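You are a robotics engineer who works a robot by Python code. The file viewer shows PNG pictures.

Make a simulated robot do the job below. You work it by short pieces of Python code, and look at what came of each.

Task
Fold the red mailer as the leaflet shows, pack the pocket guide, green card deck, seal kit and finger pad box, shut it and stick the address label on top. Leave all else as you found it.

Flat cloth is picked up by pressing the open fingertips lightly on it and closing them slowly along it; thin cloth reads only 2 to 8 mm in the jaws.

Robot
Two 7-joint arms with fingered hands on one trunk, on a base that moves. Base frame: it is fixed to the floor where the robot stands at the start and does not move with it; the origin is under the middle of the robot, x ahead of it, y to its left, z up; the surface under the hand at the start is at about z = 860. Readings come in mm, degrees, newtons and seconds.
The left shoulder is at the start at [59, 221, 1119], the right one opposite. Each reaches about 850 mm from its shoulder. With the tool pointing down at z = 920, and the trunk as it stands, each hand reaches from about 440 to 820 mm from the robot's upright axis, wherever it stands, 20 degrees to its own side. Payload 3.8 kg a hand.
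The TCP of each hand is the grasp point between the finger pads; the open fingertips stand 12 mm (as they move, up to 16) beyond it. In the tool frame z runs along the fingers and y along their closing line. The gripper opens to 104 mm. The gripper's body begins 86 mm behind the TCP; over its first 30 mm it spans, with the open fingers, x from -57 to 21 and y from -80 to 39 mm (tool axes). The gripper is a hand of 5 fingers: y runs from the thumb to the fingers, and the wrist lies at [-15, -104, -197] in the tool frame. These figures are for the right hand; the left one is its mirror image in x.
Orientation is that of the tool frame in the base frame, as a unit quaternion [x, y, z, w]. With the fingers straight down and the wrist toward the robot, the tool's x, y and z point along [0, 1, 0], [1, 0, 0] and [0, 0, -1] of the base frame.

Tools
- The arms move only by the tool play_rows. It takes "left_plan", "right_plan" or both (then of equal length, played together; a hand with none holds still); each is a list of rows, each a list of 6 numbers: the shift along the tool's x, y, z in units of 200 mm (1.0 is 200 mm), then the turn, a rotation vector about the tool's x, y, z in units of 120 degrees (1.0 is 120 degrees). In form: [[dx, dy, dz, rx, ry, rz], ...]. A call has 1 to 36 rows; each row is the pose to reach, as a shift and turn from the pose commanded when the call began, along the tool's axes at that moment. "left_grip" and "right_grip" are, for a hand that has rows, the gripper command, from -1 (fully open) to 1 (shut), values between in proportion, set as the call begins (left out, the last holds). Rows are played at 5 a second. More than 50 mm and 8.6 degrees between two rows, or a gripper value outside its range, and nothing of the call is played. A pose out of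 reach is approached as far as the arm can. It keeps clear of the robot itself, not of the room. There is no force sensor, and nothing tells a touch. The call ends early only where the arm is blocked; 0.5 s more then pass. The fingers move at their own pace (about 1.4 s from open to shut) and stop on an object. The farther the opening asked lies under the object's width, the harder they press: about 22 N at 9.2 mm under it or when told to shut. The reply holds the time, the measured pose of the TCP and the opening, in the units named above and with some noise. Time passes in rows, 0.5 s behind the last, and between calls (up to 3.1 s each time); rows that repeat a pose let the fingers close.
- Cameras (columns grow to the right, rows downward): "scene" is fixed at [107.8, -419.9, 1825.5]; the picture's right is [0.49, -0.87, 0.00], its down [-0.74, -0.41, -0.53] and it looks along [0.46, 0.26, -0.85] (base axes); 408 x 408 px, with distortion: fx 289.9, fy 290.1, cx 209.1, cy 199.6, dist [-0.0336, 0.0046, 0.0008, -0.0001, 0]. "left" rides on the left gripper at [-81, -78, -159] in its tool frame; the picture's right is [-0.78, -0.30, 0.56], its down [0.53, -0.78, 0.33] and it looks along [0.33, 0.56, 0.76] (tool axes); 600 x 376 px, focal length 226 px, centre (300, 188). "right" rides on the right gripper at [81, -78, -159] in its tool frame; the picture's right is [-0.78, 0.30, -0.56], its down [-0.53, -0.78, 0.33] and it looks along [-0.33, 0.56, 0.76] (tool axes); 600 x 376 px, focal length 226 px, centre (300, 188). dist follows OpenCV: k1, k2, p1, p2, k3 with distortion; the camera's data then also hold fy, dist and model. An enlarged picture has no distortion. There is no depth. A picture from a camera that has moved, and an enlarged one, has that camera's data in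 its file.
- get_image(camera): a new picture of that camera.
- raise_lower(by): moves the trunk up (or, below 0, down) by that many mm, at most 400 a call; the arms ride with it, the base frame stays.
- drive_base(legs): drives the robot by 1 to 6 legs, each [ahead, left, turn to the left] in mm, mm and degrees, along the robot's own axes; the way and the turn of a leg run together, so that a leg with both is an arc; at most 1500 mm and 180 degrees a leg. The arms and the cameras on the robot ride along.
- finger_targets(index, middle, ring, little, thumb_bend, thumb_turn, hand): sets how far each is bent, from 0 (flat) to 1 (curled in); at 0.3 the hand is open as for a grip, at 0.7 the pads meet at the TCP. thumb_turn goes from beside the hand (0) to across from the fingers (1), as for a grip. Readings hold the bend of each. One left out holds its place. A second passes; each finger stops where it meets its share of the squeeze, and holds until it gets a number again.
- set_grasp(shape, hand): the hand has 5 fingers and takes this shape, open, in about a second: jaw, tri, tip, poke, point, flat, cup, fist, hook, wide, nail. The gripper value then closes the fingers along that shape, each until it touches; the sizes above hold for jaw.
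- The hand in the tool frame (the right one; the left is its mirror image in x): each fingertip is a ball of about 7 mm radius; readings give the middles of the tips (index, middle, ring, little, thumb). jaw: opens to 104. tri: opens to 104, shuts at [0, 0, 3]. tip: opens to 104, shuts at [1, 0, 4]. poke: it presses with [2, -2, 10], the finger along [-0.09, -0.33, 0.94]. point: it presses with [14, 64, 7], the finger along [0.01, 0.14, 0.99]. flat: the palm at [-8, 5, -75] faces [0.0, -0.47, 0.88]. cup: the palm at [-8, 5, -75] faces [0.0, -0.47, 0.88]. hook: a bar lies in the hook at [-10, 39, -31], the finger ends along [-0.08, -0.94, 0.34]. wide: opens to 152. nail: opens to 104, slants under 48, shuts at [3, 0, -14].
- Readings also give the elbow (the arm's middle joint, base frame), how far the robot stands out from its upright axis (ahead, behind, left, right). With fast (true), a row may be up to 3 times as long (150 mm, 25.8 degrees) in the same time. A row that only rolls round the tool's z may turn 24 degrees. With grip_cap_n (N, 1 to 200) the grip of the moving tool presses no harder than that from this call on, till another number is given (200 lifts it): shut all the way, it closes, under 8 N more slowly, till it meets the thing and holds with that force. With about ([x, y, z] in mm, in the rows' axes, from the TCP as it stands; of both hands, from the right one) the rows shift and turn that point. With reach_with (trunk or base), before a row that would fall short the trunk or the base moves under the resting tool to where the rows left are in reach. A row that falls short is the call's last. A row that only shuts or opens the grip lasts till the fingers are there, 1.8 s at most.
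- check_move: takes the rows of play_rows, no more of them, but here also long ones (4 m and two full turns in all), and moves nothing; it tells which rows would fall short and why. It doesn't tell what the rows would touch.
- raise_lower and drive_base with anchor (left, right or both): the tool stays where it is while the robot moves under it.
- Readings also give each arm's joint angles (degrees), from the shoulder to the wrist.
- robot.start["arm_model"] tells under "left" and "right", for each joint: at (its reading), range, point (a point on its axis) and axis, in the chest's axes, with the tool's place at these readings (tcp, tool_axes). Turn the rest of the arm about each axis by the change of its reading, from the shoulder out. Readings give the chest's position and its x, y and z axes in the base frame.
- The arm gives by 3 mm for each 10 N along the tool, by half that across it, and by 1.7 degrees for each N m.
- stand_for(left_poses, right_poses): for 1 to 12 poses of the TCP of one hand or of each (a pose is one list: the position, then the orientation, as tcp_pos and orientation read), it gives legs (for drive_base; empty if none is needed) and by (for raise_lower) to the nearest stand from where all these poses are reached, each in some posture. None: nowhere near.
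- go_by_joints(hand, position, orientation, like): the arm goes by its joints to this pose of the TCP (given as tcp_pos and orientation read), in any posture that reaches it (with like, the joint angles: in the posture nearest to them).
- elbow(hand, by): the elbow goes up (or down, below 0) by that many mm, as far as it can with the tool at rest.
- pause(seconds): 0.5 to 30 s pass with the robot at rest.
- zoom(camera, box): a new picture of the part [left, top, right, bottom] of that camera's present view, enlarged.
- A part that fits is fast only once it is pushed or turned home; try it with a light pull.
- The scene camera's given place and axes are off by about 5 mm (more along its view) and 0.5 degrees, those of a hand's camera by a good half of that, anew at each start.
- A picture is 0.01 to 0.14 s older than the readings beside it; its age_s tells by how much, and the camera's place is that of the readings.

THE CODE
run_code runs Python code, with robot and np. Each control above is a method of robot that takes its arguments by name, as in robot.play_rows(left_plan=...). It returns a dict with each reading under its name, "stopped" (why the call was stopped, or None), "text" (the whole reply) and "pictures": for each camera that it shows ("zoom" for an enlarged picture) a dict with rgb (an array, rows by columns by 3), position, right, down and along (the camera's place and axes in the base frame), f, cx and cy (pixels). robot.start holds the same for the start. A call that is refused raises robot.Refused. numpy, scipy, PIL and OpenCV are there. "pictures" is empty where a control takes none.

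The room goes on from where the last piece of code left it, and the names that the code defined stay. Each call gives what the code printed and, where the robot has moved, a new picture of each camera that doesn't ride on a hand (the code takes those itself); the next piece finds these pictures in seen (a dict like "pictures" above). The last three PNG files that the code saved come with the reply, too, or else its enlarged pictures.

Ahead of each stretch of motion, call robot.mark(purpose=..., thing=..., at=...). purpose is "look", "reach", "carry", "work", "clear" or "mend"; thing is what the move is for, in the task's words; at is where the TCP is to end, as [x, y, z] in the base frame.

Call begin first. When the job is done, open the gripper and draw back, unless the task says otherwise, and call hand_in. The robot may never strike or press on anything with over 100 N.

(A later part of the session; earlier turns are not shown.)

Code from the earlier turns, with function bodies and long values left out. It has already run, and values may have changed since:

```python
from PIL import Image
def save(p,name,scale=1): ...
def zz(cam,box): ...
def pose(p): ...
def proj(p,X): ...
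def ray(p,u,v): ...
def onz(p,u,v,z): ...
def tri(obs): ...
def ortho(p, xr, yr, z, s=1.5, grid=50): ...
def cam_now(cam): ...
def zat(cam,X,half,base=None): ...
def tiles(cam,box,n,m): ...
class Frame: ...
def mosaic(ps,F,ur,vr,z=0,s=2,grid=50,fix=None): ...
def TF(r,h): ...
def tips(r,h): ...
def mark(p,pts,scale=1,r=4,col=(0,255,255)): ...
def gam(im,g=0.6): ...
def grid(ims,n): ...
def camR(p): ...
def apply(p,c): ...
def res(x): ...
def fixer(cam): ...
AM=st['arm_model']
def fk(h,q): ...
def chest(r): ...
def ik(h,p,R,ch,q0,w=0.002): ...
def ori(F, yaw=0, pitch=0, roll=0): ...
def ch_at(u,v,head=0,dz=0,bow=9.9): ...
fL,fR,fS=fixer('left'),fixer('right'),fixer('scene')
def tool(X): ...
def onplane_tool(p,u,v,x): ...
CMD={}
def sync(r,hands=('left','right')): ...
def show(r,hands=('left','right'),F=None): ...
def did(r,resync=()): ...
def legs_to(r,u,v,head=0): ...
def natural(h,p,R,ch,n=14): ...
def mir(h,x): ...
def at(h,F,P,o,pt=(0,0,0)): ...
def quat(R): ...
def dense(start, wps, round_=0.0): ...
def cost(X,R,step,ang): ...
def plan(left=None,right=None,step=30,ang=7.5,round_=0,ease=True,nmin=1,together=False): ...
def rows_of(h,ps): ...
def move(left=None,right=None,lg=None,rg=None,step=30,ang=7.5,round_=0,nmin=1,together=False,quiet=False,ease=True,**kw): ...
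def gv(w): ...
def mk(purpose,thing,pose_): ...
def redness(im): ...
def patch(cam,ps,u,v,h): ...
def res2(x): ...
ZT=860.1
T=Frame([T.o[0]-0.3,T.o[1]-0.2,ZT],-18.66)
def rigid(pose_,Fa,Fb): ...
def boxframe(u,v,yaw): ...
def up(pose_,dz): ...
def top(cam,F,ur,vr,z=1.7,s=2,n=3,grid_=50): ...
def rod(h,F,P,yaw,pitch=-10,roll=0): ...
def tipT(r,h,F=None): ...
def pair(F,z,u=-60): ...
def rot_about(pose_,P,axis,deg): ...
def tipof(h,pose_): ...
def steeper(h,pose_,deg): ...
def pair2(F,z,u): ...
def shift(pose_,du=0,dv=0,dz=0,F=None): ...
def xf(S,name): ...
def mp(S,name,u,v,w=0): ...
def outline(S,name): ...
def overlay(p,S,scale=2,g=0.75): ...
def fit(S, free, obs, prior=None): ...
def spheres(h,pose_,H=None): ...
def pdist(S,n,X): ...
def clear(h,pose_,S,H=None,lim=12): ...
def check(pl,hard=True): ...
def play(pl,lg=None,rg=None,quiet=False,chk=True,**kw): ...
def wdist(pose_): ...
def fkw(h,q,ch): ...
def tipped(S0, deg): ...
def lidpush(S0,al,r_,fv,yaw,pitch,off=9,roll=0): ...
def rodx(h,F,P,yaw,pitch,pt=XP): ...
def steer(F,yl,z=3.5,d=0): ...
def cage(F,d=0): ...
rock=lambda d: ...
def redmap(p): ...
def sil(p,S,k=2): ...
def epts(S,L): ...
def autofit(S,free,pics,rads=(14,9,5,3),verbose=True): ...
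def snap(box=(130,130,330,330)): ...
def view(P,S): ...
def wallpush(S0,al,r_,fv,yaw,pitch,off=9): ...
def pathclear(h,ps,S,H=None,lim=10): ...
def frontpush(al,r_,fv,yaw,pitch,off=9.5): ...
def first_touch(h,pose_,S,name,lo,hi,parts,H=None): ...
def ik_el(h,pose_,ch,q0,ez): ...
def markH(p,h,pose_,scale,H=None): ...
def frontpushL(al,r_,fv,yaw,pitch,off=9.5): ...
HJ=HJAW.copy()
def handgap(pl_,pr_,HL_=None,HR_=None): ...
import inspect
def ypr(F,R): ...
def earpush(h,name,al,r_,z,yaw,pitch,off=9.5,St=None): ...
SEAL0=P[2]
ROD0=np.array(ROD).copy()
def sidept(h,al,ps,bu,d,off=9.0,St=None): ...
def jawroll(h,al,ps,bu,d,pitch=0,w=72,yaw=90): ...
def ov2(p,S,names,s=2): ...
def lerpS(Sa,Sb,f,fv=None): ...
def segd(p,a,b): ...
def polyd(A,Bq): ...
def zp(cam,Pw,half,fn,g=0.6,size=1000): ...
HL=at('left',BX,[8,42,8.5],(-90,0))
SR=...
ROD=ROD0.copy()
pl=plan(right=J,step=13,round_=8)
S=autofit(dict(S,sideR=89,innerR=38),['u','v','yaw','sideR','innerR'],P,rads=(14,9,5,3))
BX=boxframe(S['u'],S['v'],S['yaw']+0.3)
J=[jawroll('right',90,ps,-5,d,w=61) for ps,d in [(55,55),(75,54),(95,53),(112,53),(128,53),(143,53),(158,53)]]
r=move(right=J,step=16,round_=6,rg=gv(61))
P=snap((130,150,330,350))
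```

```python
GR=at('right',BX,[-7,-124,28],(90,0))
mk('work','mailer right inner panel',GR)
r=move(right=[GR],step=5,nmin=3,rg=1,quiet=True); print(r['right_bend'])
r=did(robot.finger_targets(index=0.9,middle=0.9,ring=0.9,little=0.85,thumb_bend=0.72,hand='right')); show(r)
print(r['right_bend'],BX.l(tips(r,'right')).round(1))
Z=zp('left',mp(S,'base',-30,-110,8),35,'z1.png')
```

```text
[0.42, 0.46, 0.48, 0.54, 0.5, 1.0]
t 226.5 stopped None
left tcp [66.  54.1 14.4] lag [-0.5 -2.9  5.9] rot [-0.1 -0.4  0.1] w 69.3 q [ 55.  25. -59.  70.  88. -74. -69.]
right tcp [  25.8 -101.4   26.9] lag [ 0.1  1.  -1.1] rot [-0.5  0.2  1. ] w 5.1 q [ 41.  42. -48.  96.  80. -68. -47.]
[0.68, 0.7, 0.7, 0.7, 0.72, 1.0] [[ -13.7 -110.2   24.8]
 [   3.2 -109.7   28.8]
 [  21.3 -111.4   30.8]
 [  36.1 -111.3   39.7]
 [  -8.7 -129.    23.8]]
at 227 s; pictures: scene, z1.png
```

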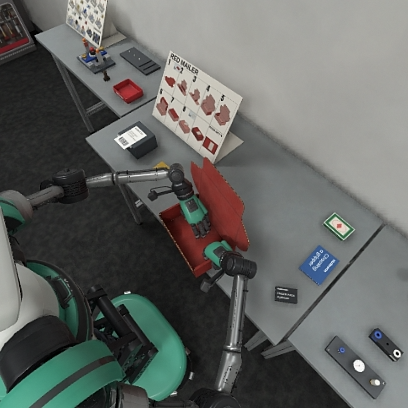

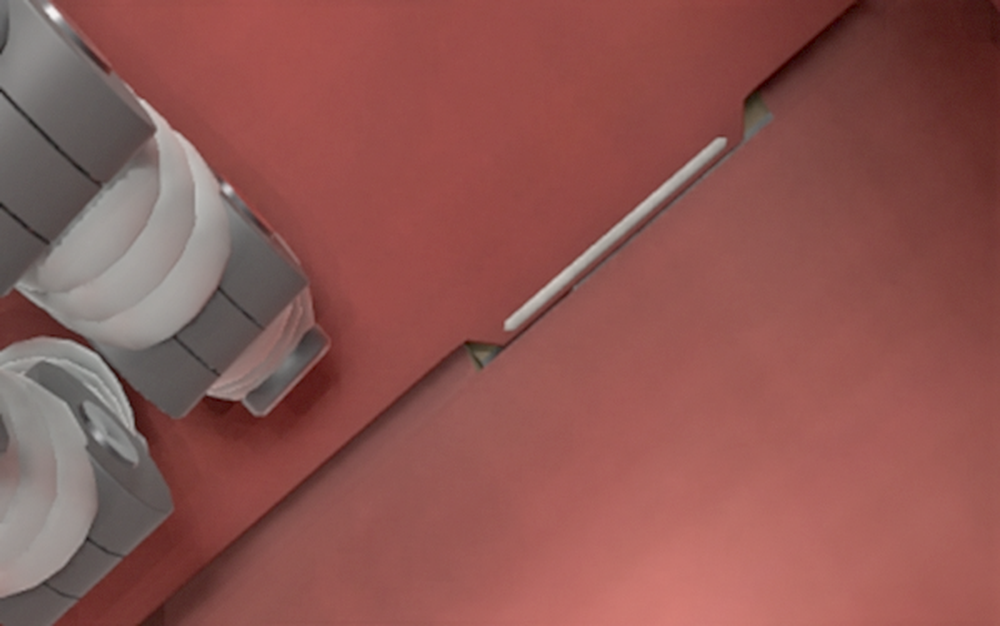

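```python
print(r['text'][-1500:])
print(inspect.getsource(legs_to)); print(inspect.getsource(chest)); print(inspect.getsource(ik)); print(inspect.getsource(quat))
print(T.l([0,0,0]))
for h in ('right',):
    for j in robot.start['arm_model'][h]['joints'] if 'joints' in robot.start['arm_model'][h] else []: print(j)
print(robot.start['arm_model']['right'].keys() if hasattr(robot.start['arm_model']['right'],'keys') else '')
```

```text
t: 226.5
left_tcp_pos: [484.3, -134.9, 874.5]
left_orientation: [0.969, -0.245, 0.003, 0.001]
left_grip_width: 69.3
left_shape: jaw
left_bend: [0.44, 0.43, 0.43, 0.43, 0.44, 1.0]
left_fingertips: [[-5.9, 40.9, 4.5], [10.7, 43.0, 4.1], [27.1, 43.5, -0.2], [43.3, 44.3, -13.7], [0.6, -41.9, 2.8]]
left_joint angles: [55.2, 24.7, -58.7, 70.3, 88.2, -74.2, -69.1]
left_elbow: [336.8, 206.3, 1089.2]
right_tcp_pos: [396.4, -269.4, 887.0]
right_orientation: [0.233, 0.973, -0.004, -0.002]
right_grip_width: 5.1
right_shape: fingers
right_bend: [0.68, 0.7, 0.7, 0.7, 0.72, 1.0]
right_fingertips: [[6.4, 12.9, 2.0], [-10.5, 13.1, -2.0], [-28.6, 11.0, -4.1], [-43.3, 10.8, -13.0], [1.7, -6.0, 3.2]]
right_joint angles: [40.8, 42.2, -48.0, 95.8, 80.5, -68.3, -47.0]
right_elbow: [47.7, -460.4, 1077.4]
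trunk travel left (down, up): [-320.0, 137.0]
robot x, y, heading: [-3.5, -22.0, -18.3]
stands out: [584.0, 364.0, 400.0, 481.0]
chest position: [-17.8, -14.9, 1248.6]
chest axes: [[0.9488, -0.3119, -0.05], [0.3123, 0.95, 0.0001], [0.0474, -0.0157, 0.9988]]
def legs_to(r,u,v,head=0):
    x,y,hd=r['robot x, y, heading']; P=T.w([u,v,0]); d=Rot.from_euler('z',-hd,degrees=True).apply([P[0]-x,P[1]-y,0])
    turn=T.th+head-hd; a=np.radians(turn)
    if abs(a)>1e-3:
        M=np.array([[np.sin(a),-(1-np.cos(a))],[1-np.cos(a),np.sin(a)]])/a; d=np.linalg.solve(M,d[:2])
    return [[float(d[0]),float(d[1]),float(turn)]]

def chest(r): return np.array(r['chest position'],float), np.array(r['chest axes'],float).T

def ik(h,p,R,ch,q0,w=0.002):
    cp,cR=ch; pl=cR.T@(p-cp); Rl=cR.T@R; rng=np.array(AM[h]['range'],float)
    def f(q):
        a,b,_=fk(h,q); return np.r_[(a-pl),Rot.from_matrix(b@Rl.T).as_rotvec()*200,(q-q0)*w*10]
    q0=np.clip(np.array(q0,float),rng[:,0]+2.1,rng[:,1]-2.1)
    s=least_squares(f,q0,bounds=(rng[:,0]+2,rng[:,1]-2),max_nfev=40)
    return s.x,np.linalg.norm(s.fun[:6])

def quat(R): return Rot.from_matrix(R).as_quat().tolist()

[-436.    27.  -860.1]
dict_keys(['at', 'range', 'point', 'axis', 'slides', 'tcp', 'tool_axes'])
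at 227 s; pictures: none, as the robot has not moved
```

```python
im=top('scene',T,(40,560),(-470,-180),z=8,s=2.4,n=3); im.save('z1.png') if hasattr(im,'save') else Image.fromarray(im).save('z1.png')
```

```text
at 227 s; pictures: z1.png
```

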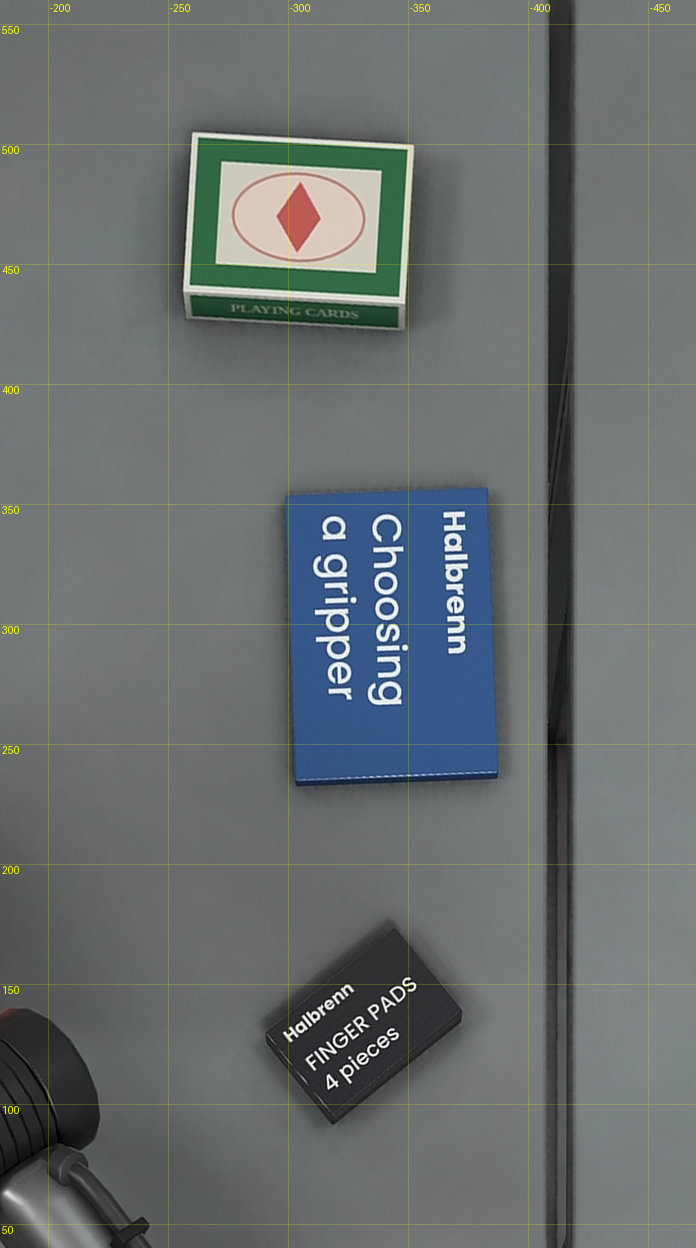

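```python
print(np.array(AM['right']['range']))
ch=chest(r); print(T.l(ch[0]).round())
def reach(h,pose_,du,dv,dz=0,q0=None):
    c=(ch[0]+T.R@np.array([du,dv,dz],float),ch[1]); q,e=ik(h,*pose_,c,q0 if q0 is not None else [45,35,-48,90,80,-75,-30]); return np.round(q).astype(int).tolist(),round(e,1)
tests={'deck0':('right',at('right',T,[460,-302,12],(-3,0))),'deck15':('right',at('right',T,[460,-302,12],(-3,15))),'deck87':('right',at('right',T,[460,-302,12],(87,0))),
 'guide':('right',at('right',T,[287,-343,11],(92,0))),'pad':('right',at('right',T,[130,-330,12],(42,0)))}
for du,dv in [(150,-75),(180,-75),(200,-90)]:
    print(du,dv)
    for k,(h,p_) in tests.items(): print('  ',k,reach(h,p_,du,dv),reach(h,p_,du,dv,-100))
sf=robot.stand_for(right_poses=[list(tests[k][1][0])+quat(tests[k][1][1]) for k in ('deck0','guide')]); print(sf['text'][:400])
```

```text
[[ -66.  170.]
 [ -23.  147.]
 [-147.  147.]
 [   2.  144.]
 [-164.  164.]
 [-115.  115.]
 [-172.  172.]]
[-448.    7.  388.]
150 -75
   deck0 ([72, 6, -42, 11, 38, -38, 7], np.float64(11.4)) ([78, 15, -58, 27, 50, -53, 15], np.float64(0.0))
   deck15 ([57, 17, -43, 40, 22, -34, 27], np.float64(0.0)) ([60, 23, -42, 56, 25, -49, 27], np.float64(0.0))
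   deck87 ([75, 14, -63, 11, 102, -62, -101], np.float64(91.4)) ([83, 14, -58, 11, 95, -72, -96], np.float64(78.5))
   guide ([62, 28, -43, 34, 87, -87, -98], np.float64(0.1)) ([65, 35, -41, 49, 89, -95, -86], np.float64(0.0))
   pad ([11, 74, -32, 115, 73, -40, -12], np.float64(0.0)) ([1, 50, 5, 123, 67, -77, -17], np.float64(0.0))
180 -75
   deck0 ([65, 18, -54, 36, 42, -47, 20], np.float64(0.0)) ([69, 24, -50, 50, 41, -62, 22], np.float64(0.0))
   deck15 ([47, 21, -35, 56, 16, -40, 28], np.float64(0.0)) ([53, 27, -37, 69, 22, -54, 29], np.float64(0.0))
   deck87 ([75, 14, -62, 11, 100, -66, -101], np.float64(71.5)) ([83, 15, -57, 11, 95, -76, -96], np.float64(58.6))
   guide ([53, 36, -41, 52, 90, -86, -91], np.float64(0.0)) ([58, 41, -39, 63, 92, -94, -80], np.float64(0.0))
   pad ([20, 84, -47, 120, 73, -31, -6], np.float64(0.0)) ([-5, 41, 13, 129, 63, -84, -20], np.float64(0.0))
200 -90
   deck0 ([59, 22, -50, 49, 35, -53, 26], np.float64(0.0)) ([64, 26, -48, 60, 37, -66, 27], np.float64(0.0))
   deck15 ([42, 21, -33, 65, 12, -44, 31], np.float64(0.0)) ([49, 27, -35, 76, 19, -58, 31], np.float64(0.0))
   deck87 ([75, 14, -61, 11, 100, -68, -100], np.float64(56.8)) ([83, 14, -57, 11, 94, -78, -95], np.float64(43.8))
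   guide ([48, 40, -41, 62, 91, -84, -86], np.float64(0.0)) ([54, 44, -38, 72, 93, -92, -76], np.float64(0.0))
   pad ([28, 86, -58, 125, 65, -29, 2], np.float64(0.0)) ([-8, 38, 14, 134, 61, -86, -19], np.float64(0.0))
legs: [[300.0, 0.0, 0.0]]
by: -100.0
at 227 s; pictures: scene
```

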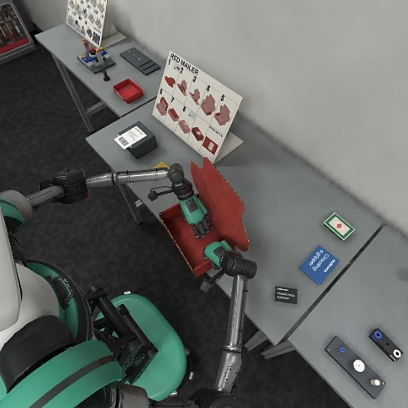

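```python
a=top('scene',T,(-800,300),(-700,500),z=-860+200,s=0.7,n=3,grid_=100); a.save('z1.png')
Image.fromarray((255*(zz('scene',[60,190,330,408])['rgb']/255.)**0.6).astype(np.uint8)).resize((1100,1100)).save('z2.png')
print(robot.start['stands out'])
```

```text
[663.0, 316.0, 341.0, 519.0]
at 227 s; pictures: z1.png, z2.png
```

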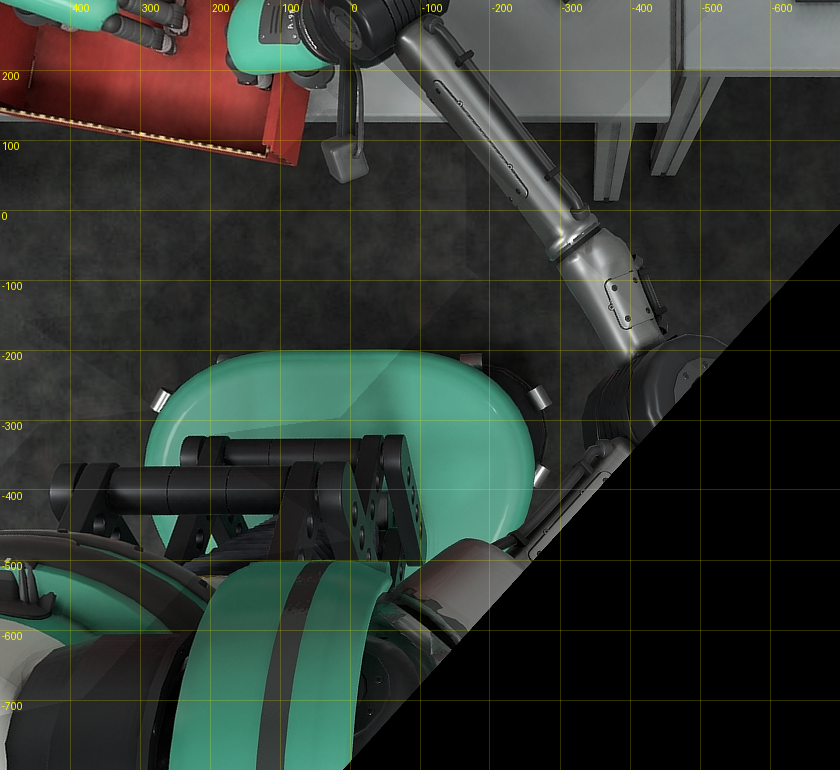

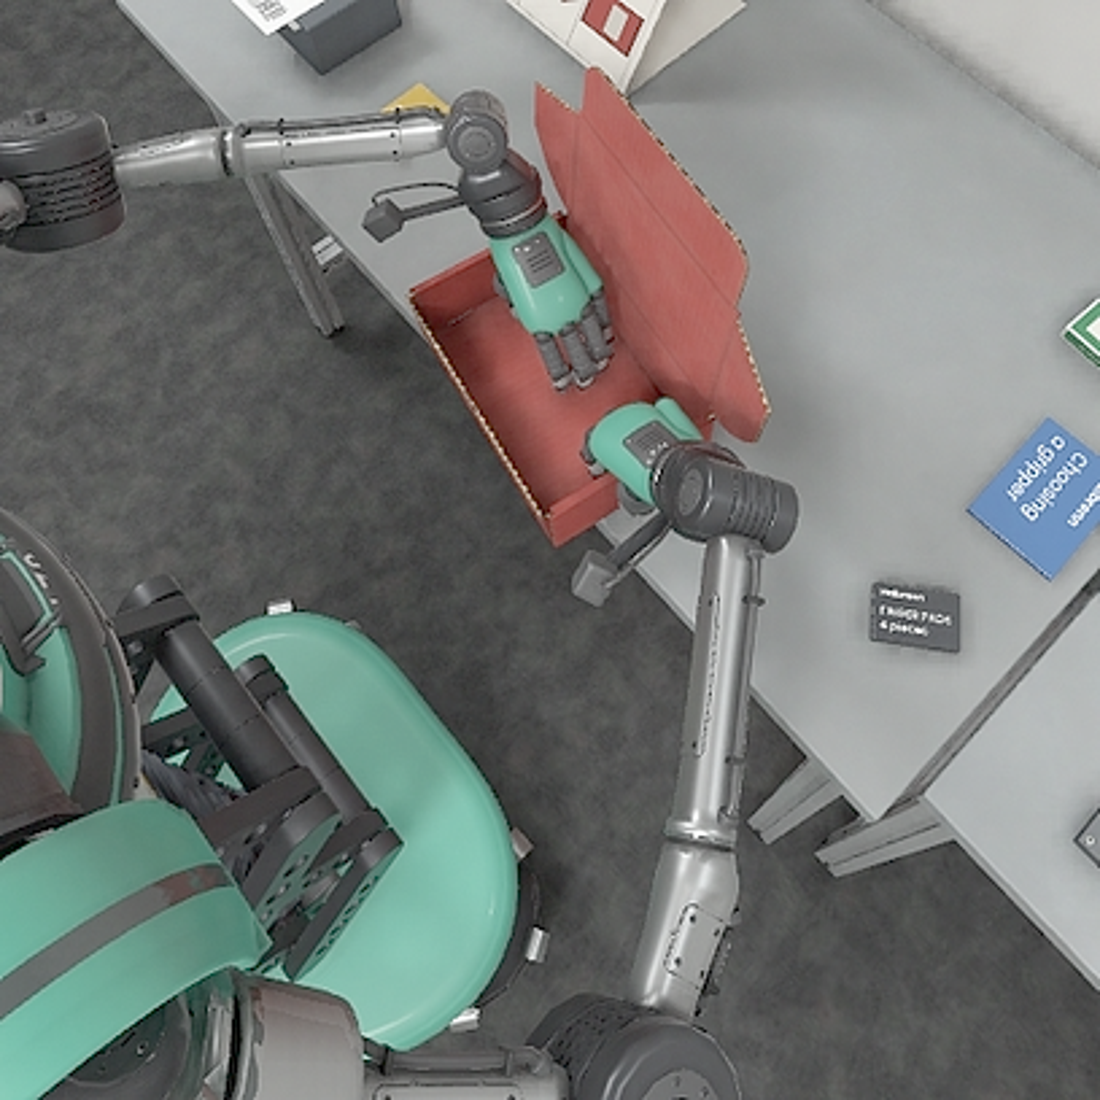

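```python
ZS=fS(zz('scene',[140,153,176,189])); Image.fromarray(ZS['rgb']).resize((1020,1020)).save('z1.png')
for z in (8,10,12):
    c=np.array([T.l(onz(SEAL0,x/2,y/2,ZT+z)) for x,y in [(744,474),(826,583),(682,659),(618,558)]]); print(z,c.round(1).tolist(),np.linalg.norm(np.roll(c,-1,0)-c,axis=1).round(1))
ZG=fS(zz('scene',[294,238,346,290])); Image.fromarray(ZG['rgb']).resize((1020,1020)).save('z2.png')
```

```text
8 [[95.8, 319.0, 8.0], [92.1, 374.1, 8.0], [170.5, 379.0, 8.0], [174.3, 324.6, 8.0]] [55.2 78.5 54.5 78.7]
10 [[95.4, 318.8, 10.0], [91.8, 373.4, 10.0], [169.5, 378.2, 10.0], [173.2, 324.3, 10.0]] [54.7 77.8 54.  78. ]
12 [[95.0, 318.6, 12.0], [91.4, 372.7, 12.0], [168.4, 377.5, 12.0], [172.1, 324.1, 12.0]] [54.2 77.1 53.5 77.2]
at 227 s; pictures: z1.png, z2.png
```

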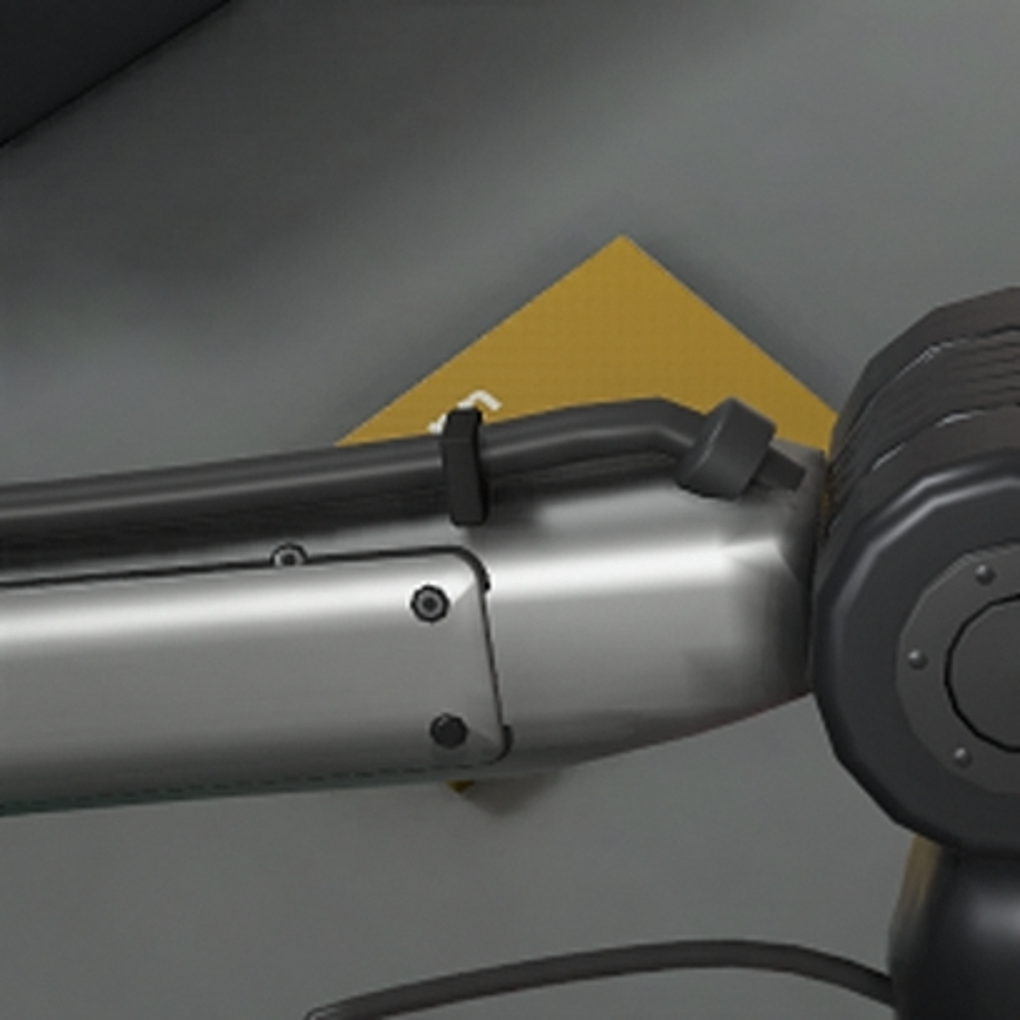

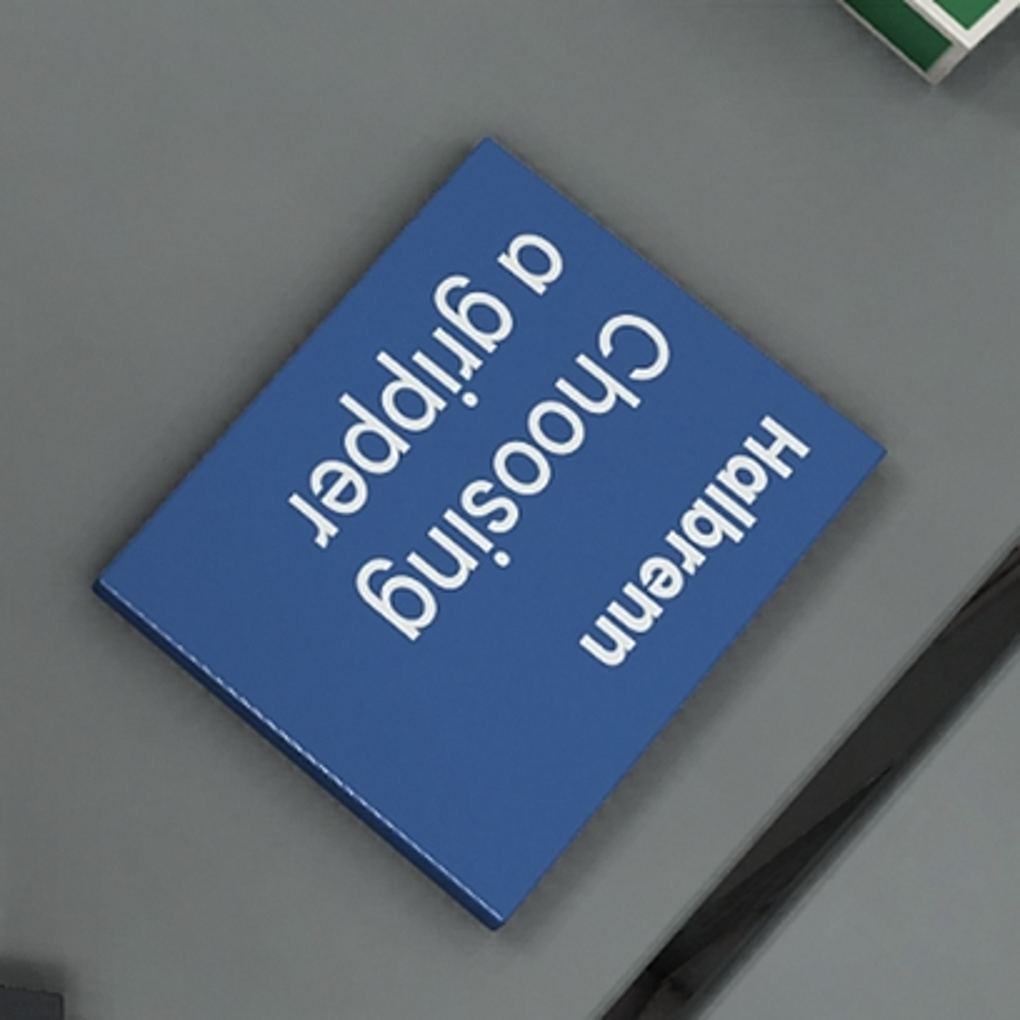

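```python
k=ZG['rgb'].shape[1]/1020
for t in (4,5,6):
    c=np.array([T.l(onz(ZG,x*k,y*k,ZT+t)) for x,y in [(100,577),(488,137),(887,452),(502,915)]]); b=np.array([T.l(onz(ZG,x*k,y*k,ZT-1.6)) for x,y in [(93,589),(495,932)]])
    print(t,c[:,:2].round(1).tolist(),b[:,:2].round(1).tolist())
S['innerR']=180; S['sideR']=90
P=snap((130,150,330,350)); S=autofit(S,['u','v','yaw','back','front'],P,rads=(5,3))
BX=boxframe(S['u'],S['v'],S['yaw']); S2=dict(S,u=156,v=-40,yaw=2)
R0=(CMD['right'][0]+[0,0,-0.5],CMD['right'][1])
RW=[rigid(R0,BX,boxframe(s['u'],s['v'],s['yaw'])) for s in [lerpS(S,S2,f) for f in (0.33,0.67,1)]]
pR=plan(right=RW,step=18,ang=3,round_=0)['right']
LW=[up(HL,95),at('left',T,[10,200,135],(-70,0)),at('left',T,[-75,390,135],(-20,0))]
pL=plan(left=LW,step=42,ang=8,round_=30)['left']
n0=3; N=max(len(pL),n0+len(pR)); print(len(pL),len(pR))
pl={'right':[CMD['right']]*n0+pR+[pR[-1]]*(N-n0-len(pR)),'left':pL+[pL[-1]]*(N-len(pL))}
for i in range(N):
    f=np.linalg.norm(pl['right'][i][0]-R0[0])/np.linalg.norm(RW[-1][0]-R0[0]); c=clear('left',pl['left'][i],lerpS(S,S2,f),HJ,lim=15)
    if c: print(i,round(f,2),c)
print(check(pl,False),wdist(RW[-1]))
```

```text
4 [[237.2, -303.1], [355.9, -299.0], [359.0, -383.4], [240.8, -386.8]] [[237.1, -303.5], [240.1, -388.0]]
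5 [[236.8, -303.2], [355.4, -299.0], [358.4, -383.4], [240.4, -386.7]] [[237.1, -303.5], [240.1, -388.0]]
6 [[236.3, -303.2], [354.8, -299.0], [357.8, -383.3], [239.9, -386.6]] [[237.1, -303.5], [240.1, -388.0]]
n 511 med 0.69 {'u': (51.7, 0.1), 'v': (17.0, 0.1), 'yaw': (-10.3, 0.0), 'back': (84.0, 0.1), 'front': (88.1, 0.2)}
14 9
0 0.0 {'innerL': (14.8, 18)}
True 605.9704400054267
at 227 s; pictures: scene, 802_zoom.png
```

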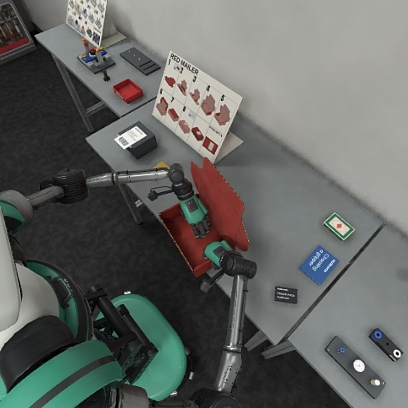

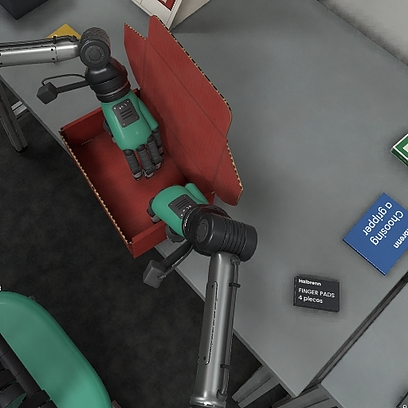

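```python
S2=dict(S,u=144,v=-40,yaw=2)
RW=[rigid(R0,BX,boxframe(s['u'],s['v'],s['yaw'])) for s in [lerpS(S,S2,f) for f in (0.33,0.67,1)]]
pR=plan(right=RW,step=15,ang=3,round_=0)['right']
N=max(len(pL),n0+len(pR))
pl={'right':[CMD['right']]*n0+pR+[pR[-1]]*(N-n0-len(pR)),'left':pL+[pL[-1]]*(N-len(pL))}
mk('carry','mailer',RW[-1])
r=play(pl,rg=1,lg=gv(96))
P=snap((140,130,340,330)); S=autofit(S2,['u','v','yaw','back','front'],P,rads=(14,9,5,3)); view(P,S)
```

```text
t 229.8 stopped None
left tcp [-77.2 390.3 135.2] lag [-2.2  0.3  0.2] rot [-0.  -0.2  0.1] w 95.7 q [ 33. 117. -54. 129. 100. -23.  -5.]
right tcp [ 144.1 -158.7   26.2] lag [ 0.1  3.6 -1.3] rot [ 0.2 -0.1  0.1] w 10.8 q [ 61.  24. -48.  46.  88. -83. -84.]
n 468 med 0.95 {'u': (149.8, 0.1), 'v': (-34.9, 0.2), 'yaw': (0.2, 0.1), 'back': (84.2, 0.1), 'front': (87.4, 0.2)}
at 230 s; pictures: scene, z1.png, z2.png, z3.png
```

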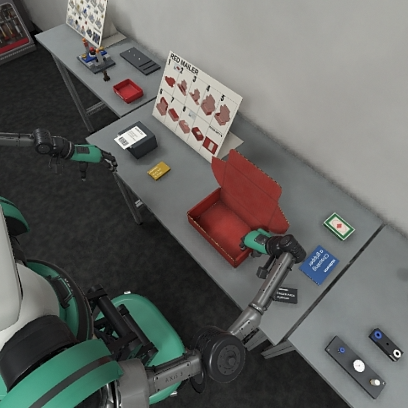

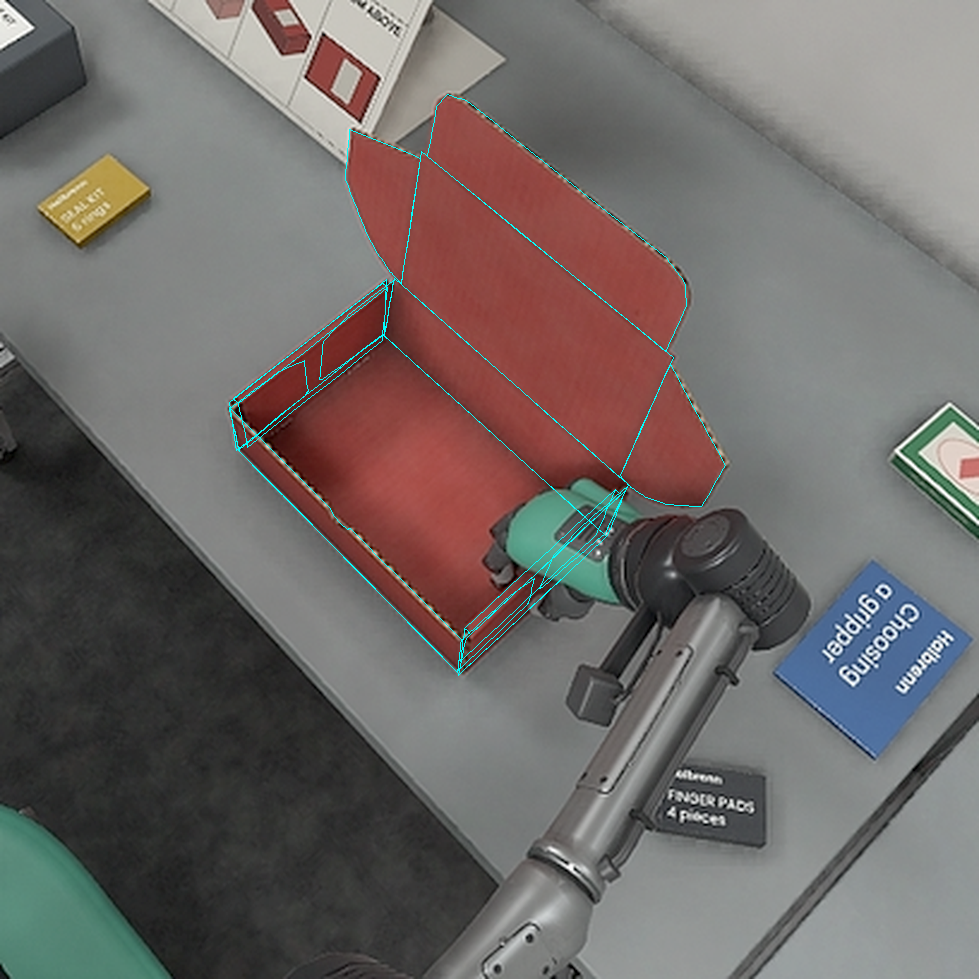

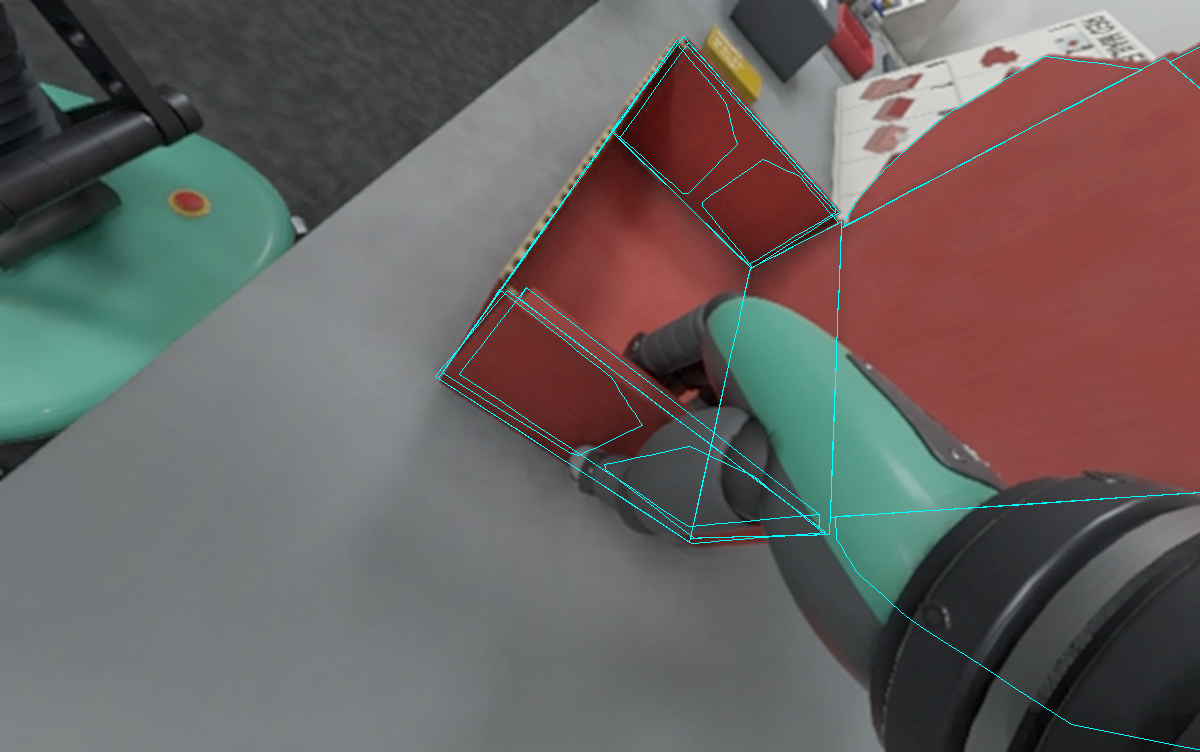

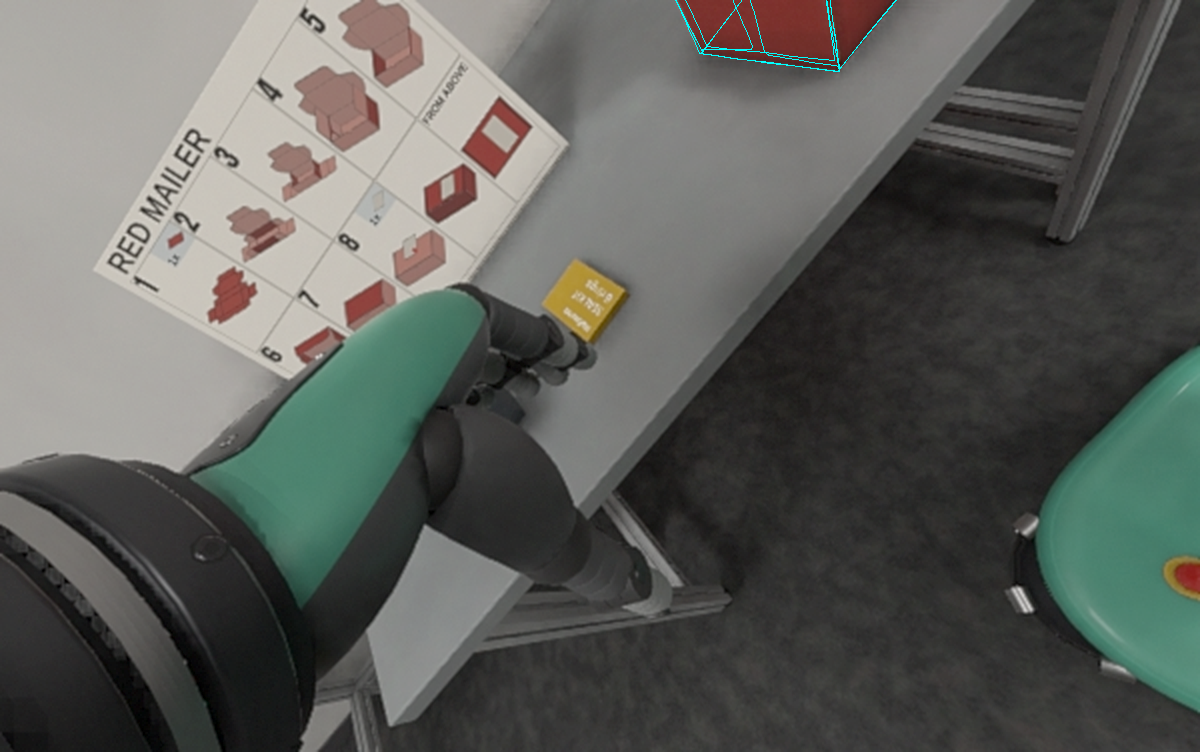

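```python
BX=boxframe(S['u'],S['v'],S['yaw'])
LEAF2=fL(zz('left',[210,25,290,110]))
w1=up(CMD['right'],78); w2=at('right',T,[125,-240,112],(92,0)); w3=at('right',T,[110,-293,80],(92,0))
pR=[CMD['right']]*2+plan(right=[w1,w2,w3],step=36,round_=22)['right']
print(pathclear('right',pR[3:],S,HJ))
mk('reach','pocket guide',at('right',T,[295,-343,10],(92,0)))
r=play({'right':pR},rg=-1,quiet=True)
r=did(robot.drive_base(legs=legs_to(r,-247,-45,0)),('left','right')); show(r); print(r['text'][:200],T.l([*r['robot x, y, heading'][:2],0]),r['robot x, y, heading'],T.l(r['chest position']))
P=snap((140,130,340,330)); S=autofit(S,['u','v','yaw','back','front'],P,rads=(9,5,3)); view(P,S)
```

```text
{}
t 235.8 stopped None
left tcp [110.4 338.9 135.1] lag [0. 0. 0.] rot [0. 0. 0.] w 95.7 q [ 33. 117. -54. 129. 100. -23.  -5.]
right tcp [ 292.4 -344.8   80.3] lag [0. 0. 0.] rot [0. 0. 0.] w 103.0 q [ 58.  41. -42.  56.  93. -92. -87.]
t: 235.8
left_tcp_pos: [617.5, 120.7, 995.2]
left_orientation: [0.902, 0.432, 0.002, 0.001]
left_grip_width: 95.7
left_shape: jaw
left_bend: [0.33, 0.33, 0.33, 0.35, 0.34, 0.98]
left_fingertips: [[-5. [-243.23  -43.11 -860.1 ] [160.2, -128.1, -18.6] [-262.02  -42.81  388.8 ]
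n 408 med 0.93 {'u': (150.2, 0.1), 'v': (-35.3, 0.2), 'yaw': (0.2, 0.1), 'back': (84.4, 0.1), 'front': (85.4, 0.7)}
at 236 s; pictures: scene, z1.png, z2.png, z3.png
```

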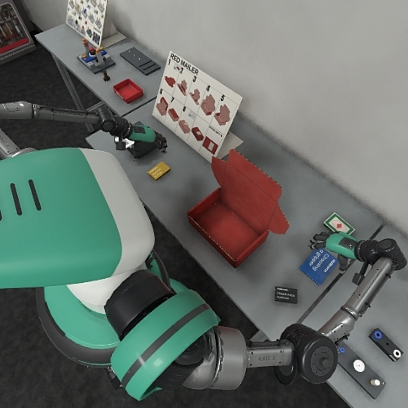

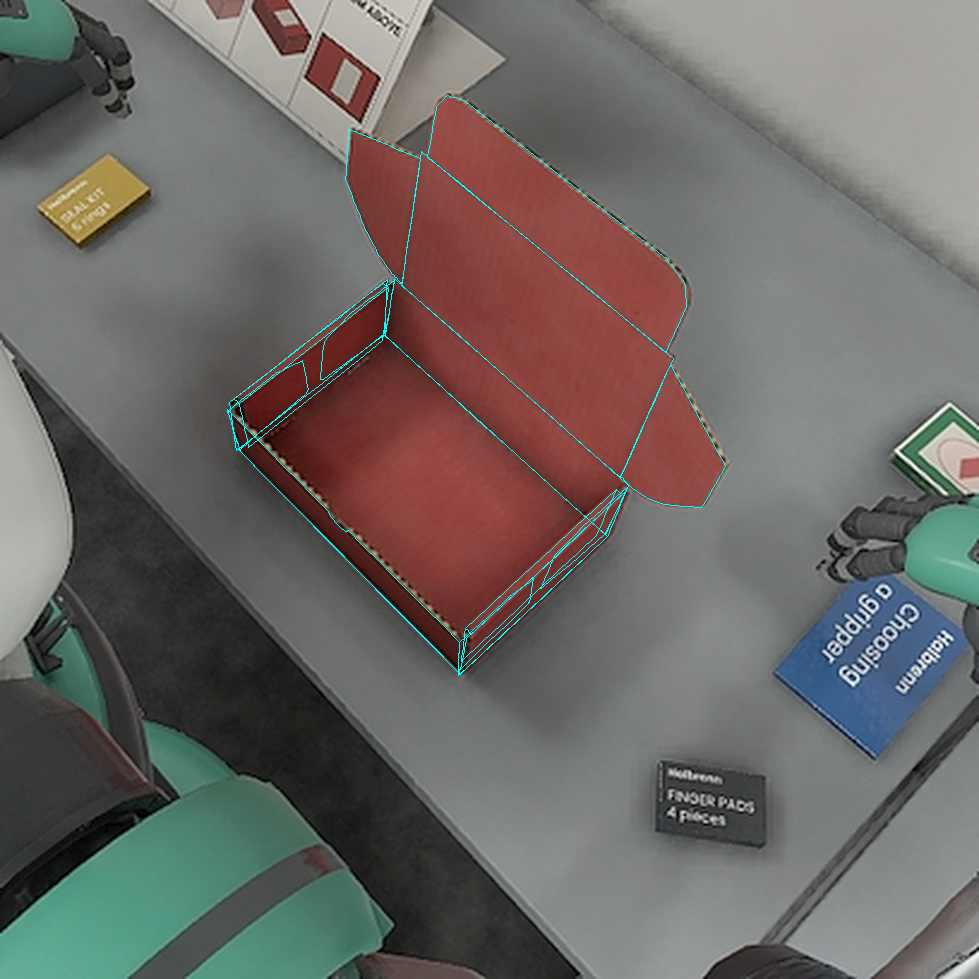

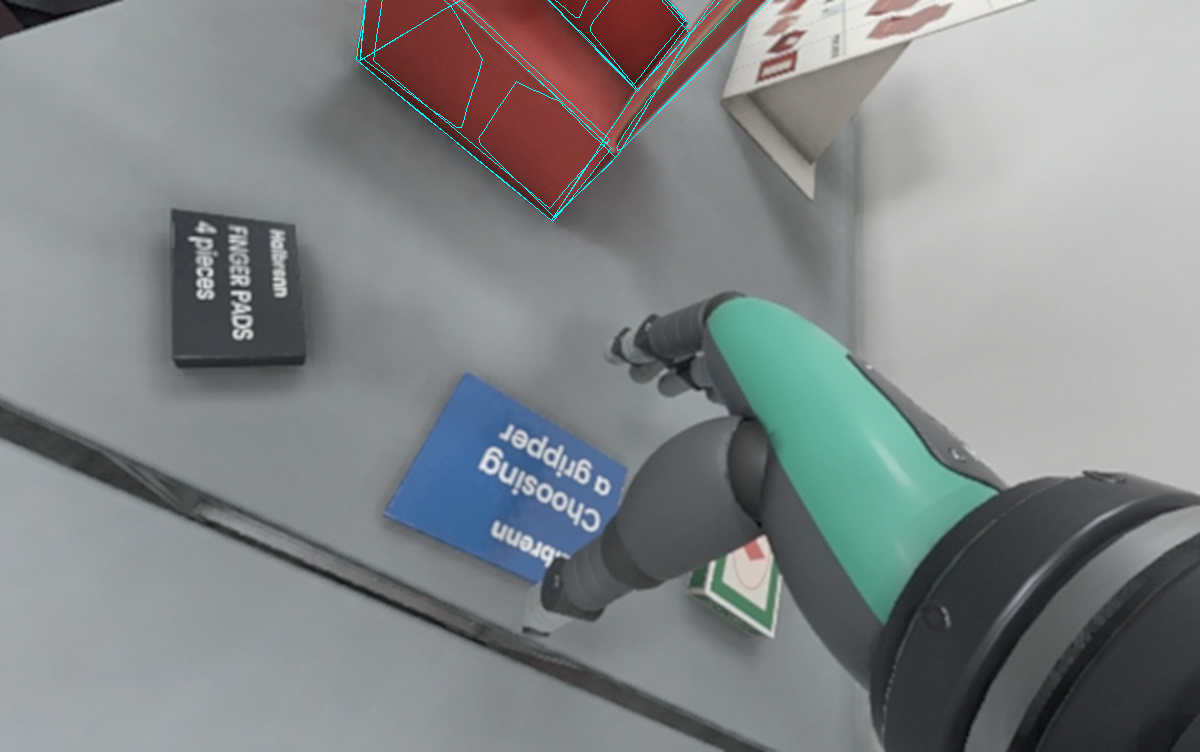

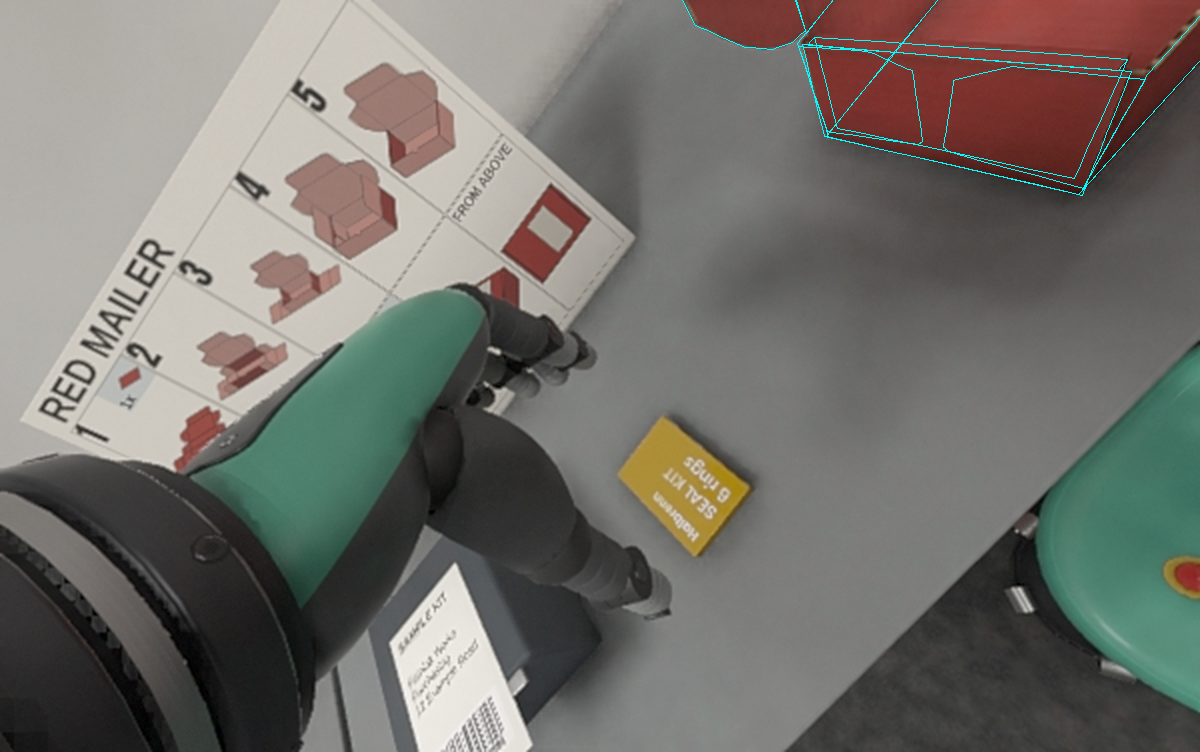

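```python
PR1,PL1=P[1],P[2]
print('guide',[T.l(onz(PR1,x/2,y/2,ZT+4.3))[:2].round(1).tolist() for x,y in [(468,373),(386,513),(627,466)]])
for z in (10,13,16):
    c=np.array([T.l(onz(PR1,x/2,y/2,ZT+z)) for x,y in [(171,209),(296,224),(305,353),(173,356)]]); 
    d=np.array([T.l(onz(P[0],x/2.4,y/2.4,ZT+z)) for x,y in [(661,761),(767,769),(766,842),(659,828)]])
    print('pad',z,c[:,:2].round().tolist(),d[:,:2].round().tolist())
print('padbottom',[T.l(onz(PR1,x/2,y/2,ZT-1.6))[:2].round(1).tolist() for x,y in [(304,365),(178,367)]])
for z in (7,10):
    c=np.array([T.l(onz(PL1,x/2,y/2,ZT+z)) for x,y in [(664,418),(750,485),(696,555),(619,474)]]); print('seal',z,c[:,:2].round(1).tolist())
print(T.l(tips(r,'right')).round(1))
Zs=zp('scene',T.w([132,348,5]),16,'z1.png',g=0.8); Zl=zp('left',T.w([132,348,5]),70,'z2.png',g=0.8)
```

```text
guide [[235.5, -302.1], [238.0, -386.0], [353.6, -296.1]]
pad 10 [[90.0, -317.0], [126.0, -287.0], [168.0, -342.0], [134.0, -370.0]] [[129.0, -291.0], [177.0, -342.0], [139.0, -372.0], [94.0, -319.0]]
pad 13 [[92.0, -318.0], [127.0, -289.0], [169.0, -343.0], [135.0, -371.0]] [[128.0, -291.0], [176.0, -342.0], [138.0, -371.0], [93.0, -319.0]]
pad 16 [[94.0, -319.0], [128.0, -291.0], [169.0, -344.0], [136.0, -372.0]] [[127.0, -291.0], [175.0, -342.0], [137.0, -371.0], [93.0, -319.0]]
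padbottom [[169.3, -343.0], [134.4, -370.4]]
seal 7 [[174.0, 322.3], [97.6, 316.2], [93.7, 371.1], [172.5, 375.2]]
seal 10 [[172.2, 322.0], [96.6, 315.9], [92.8, 370.3], [170.8, 374.3]]
[[ 284.  -286.4   77.4]
 [ 302.9 -285.    76.8]
 [ 319.  -285.    80.2]
 [ 333.9 -287.3   99.6]
 [ 293.9 -403.4   77.7]]
at 236 s; pictures: z1.png, z2.png
```

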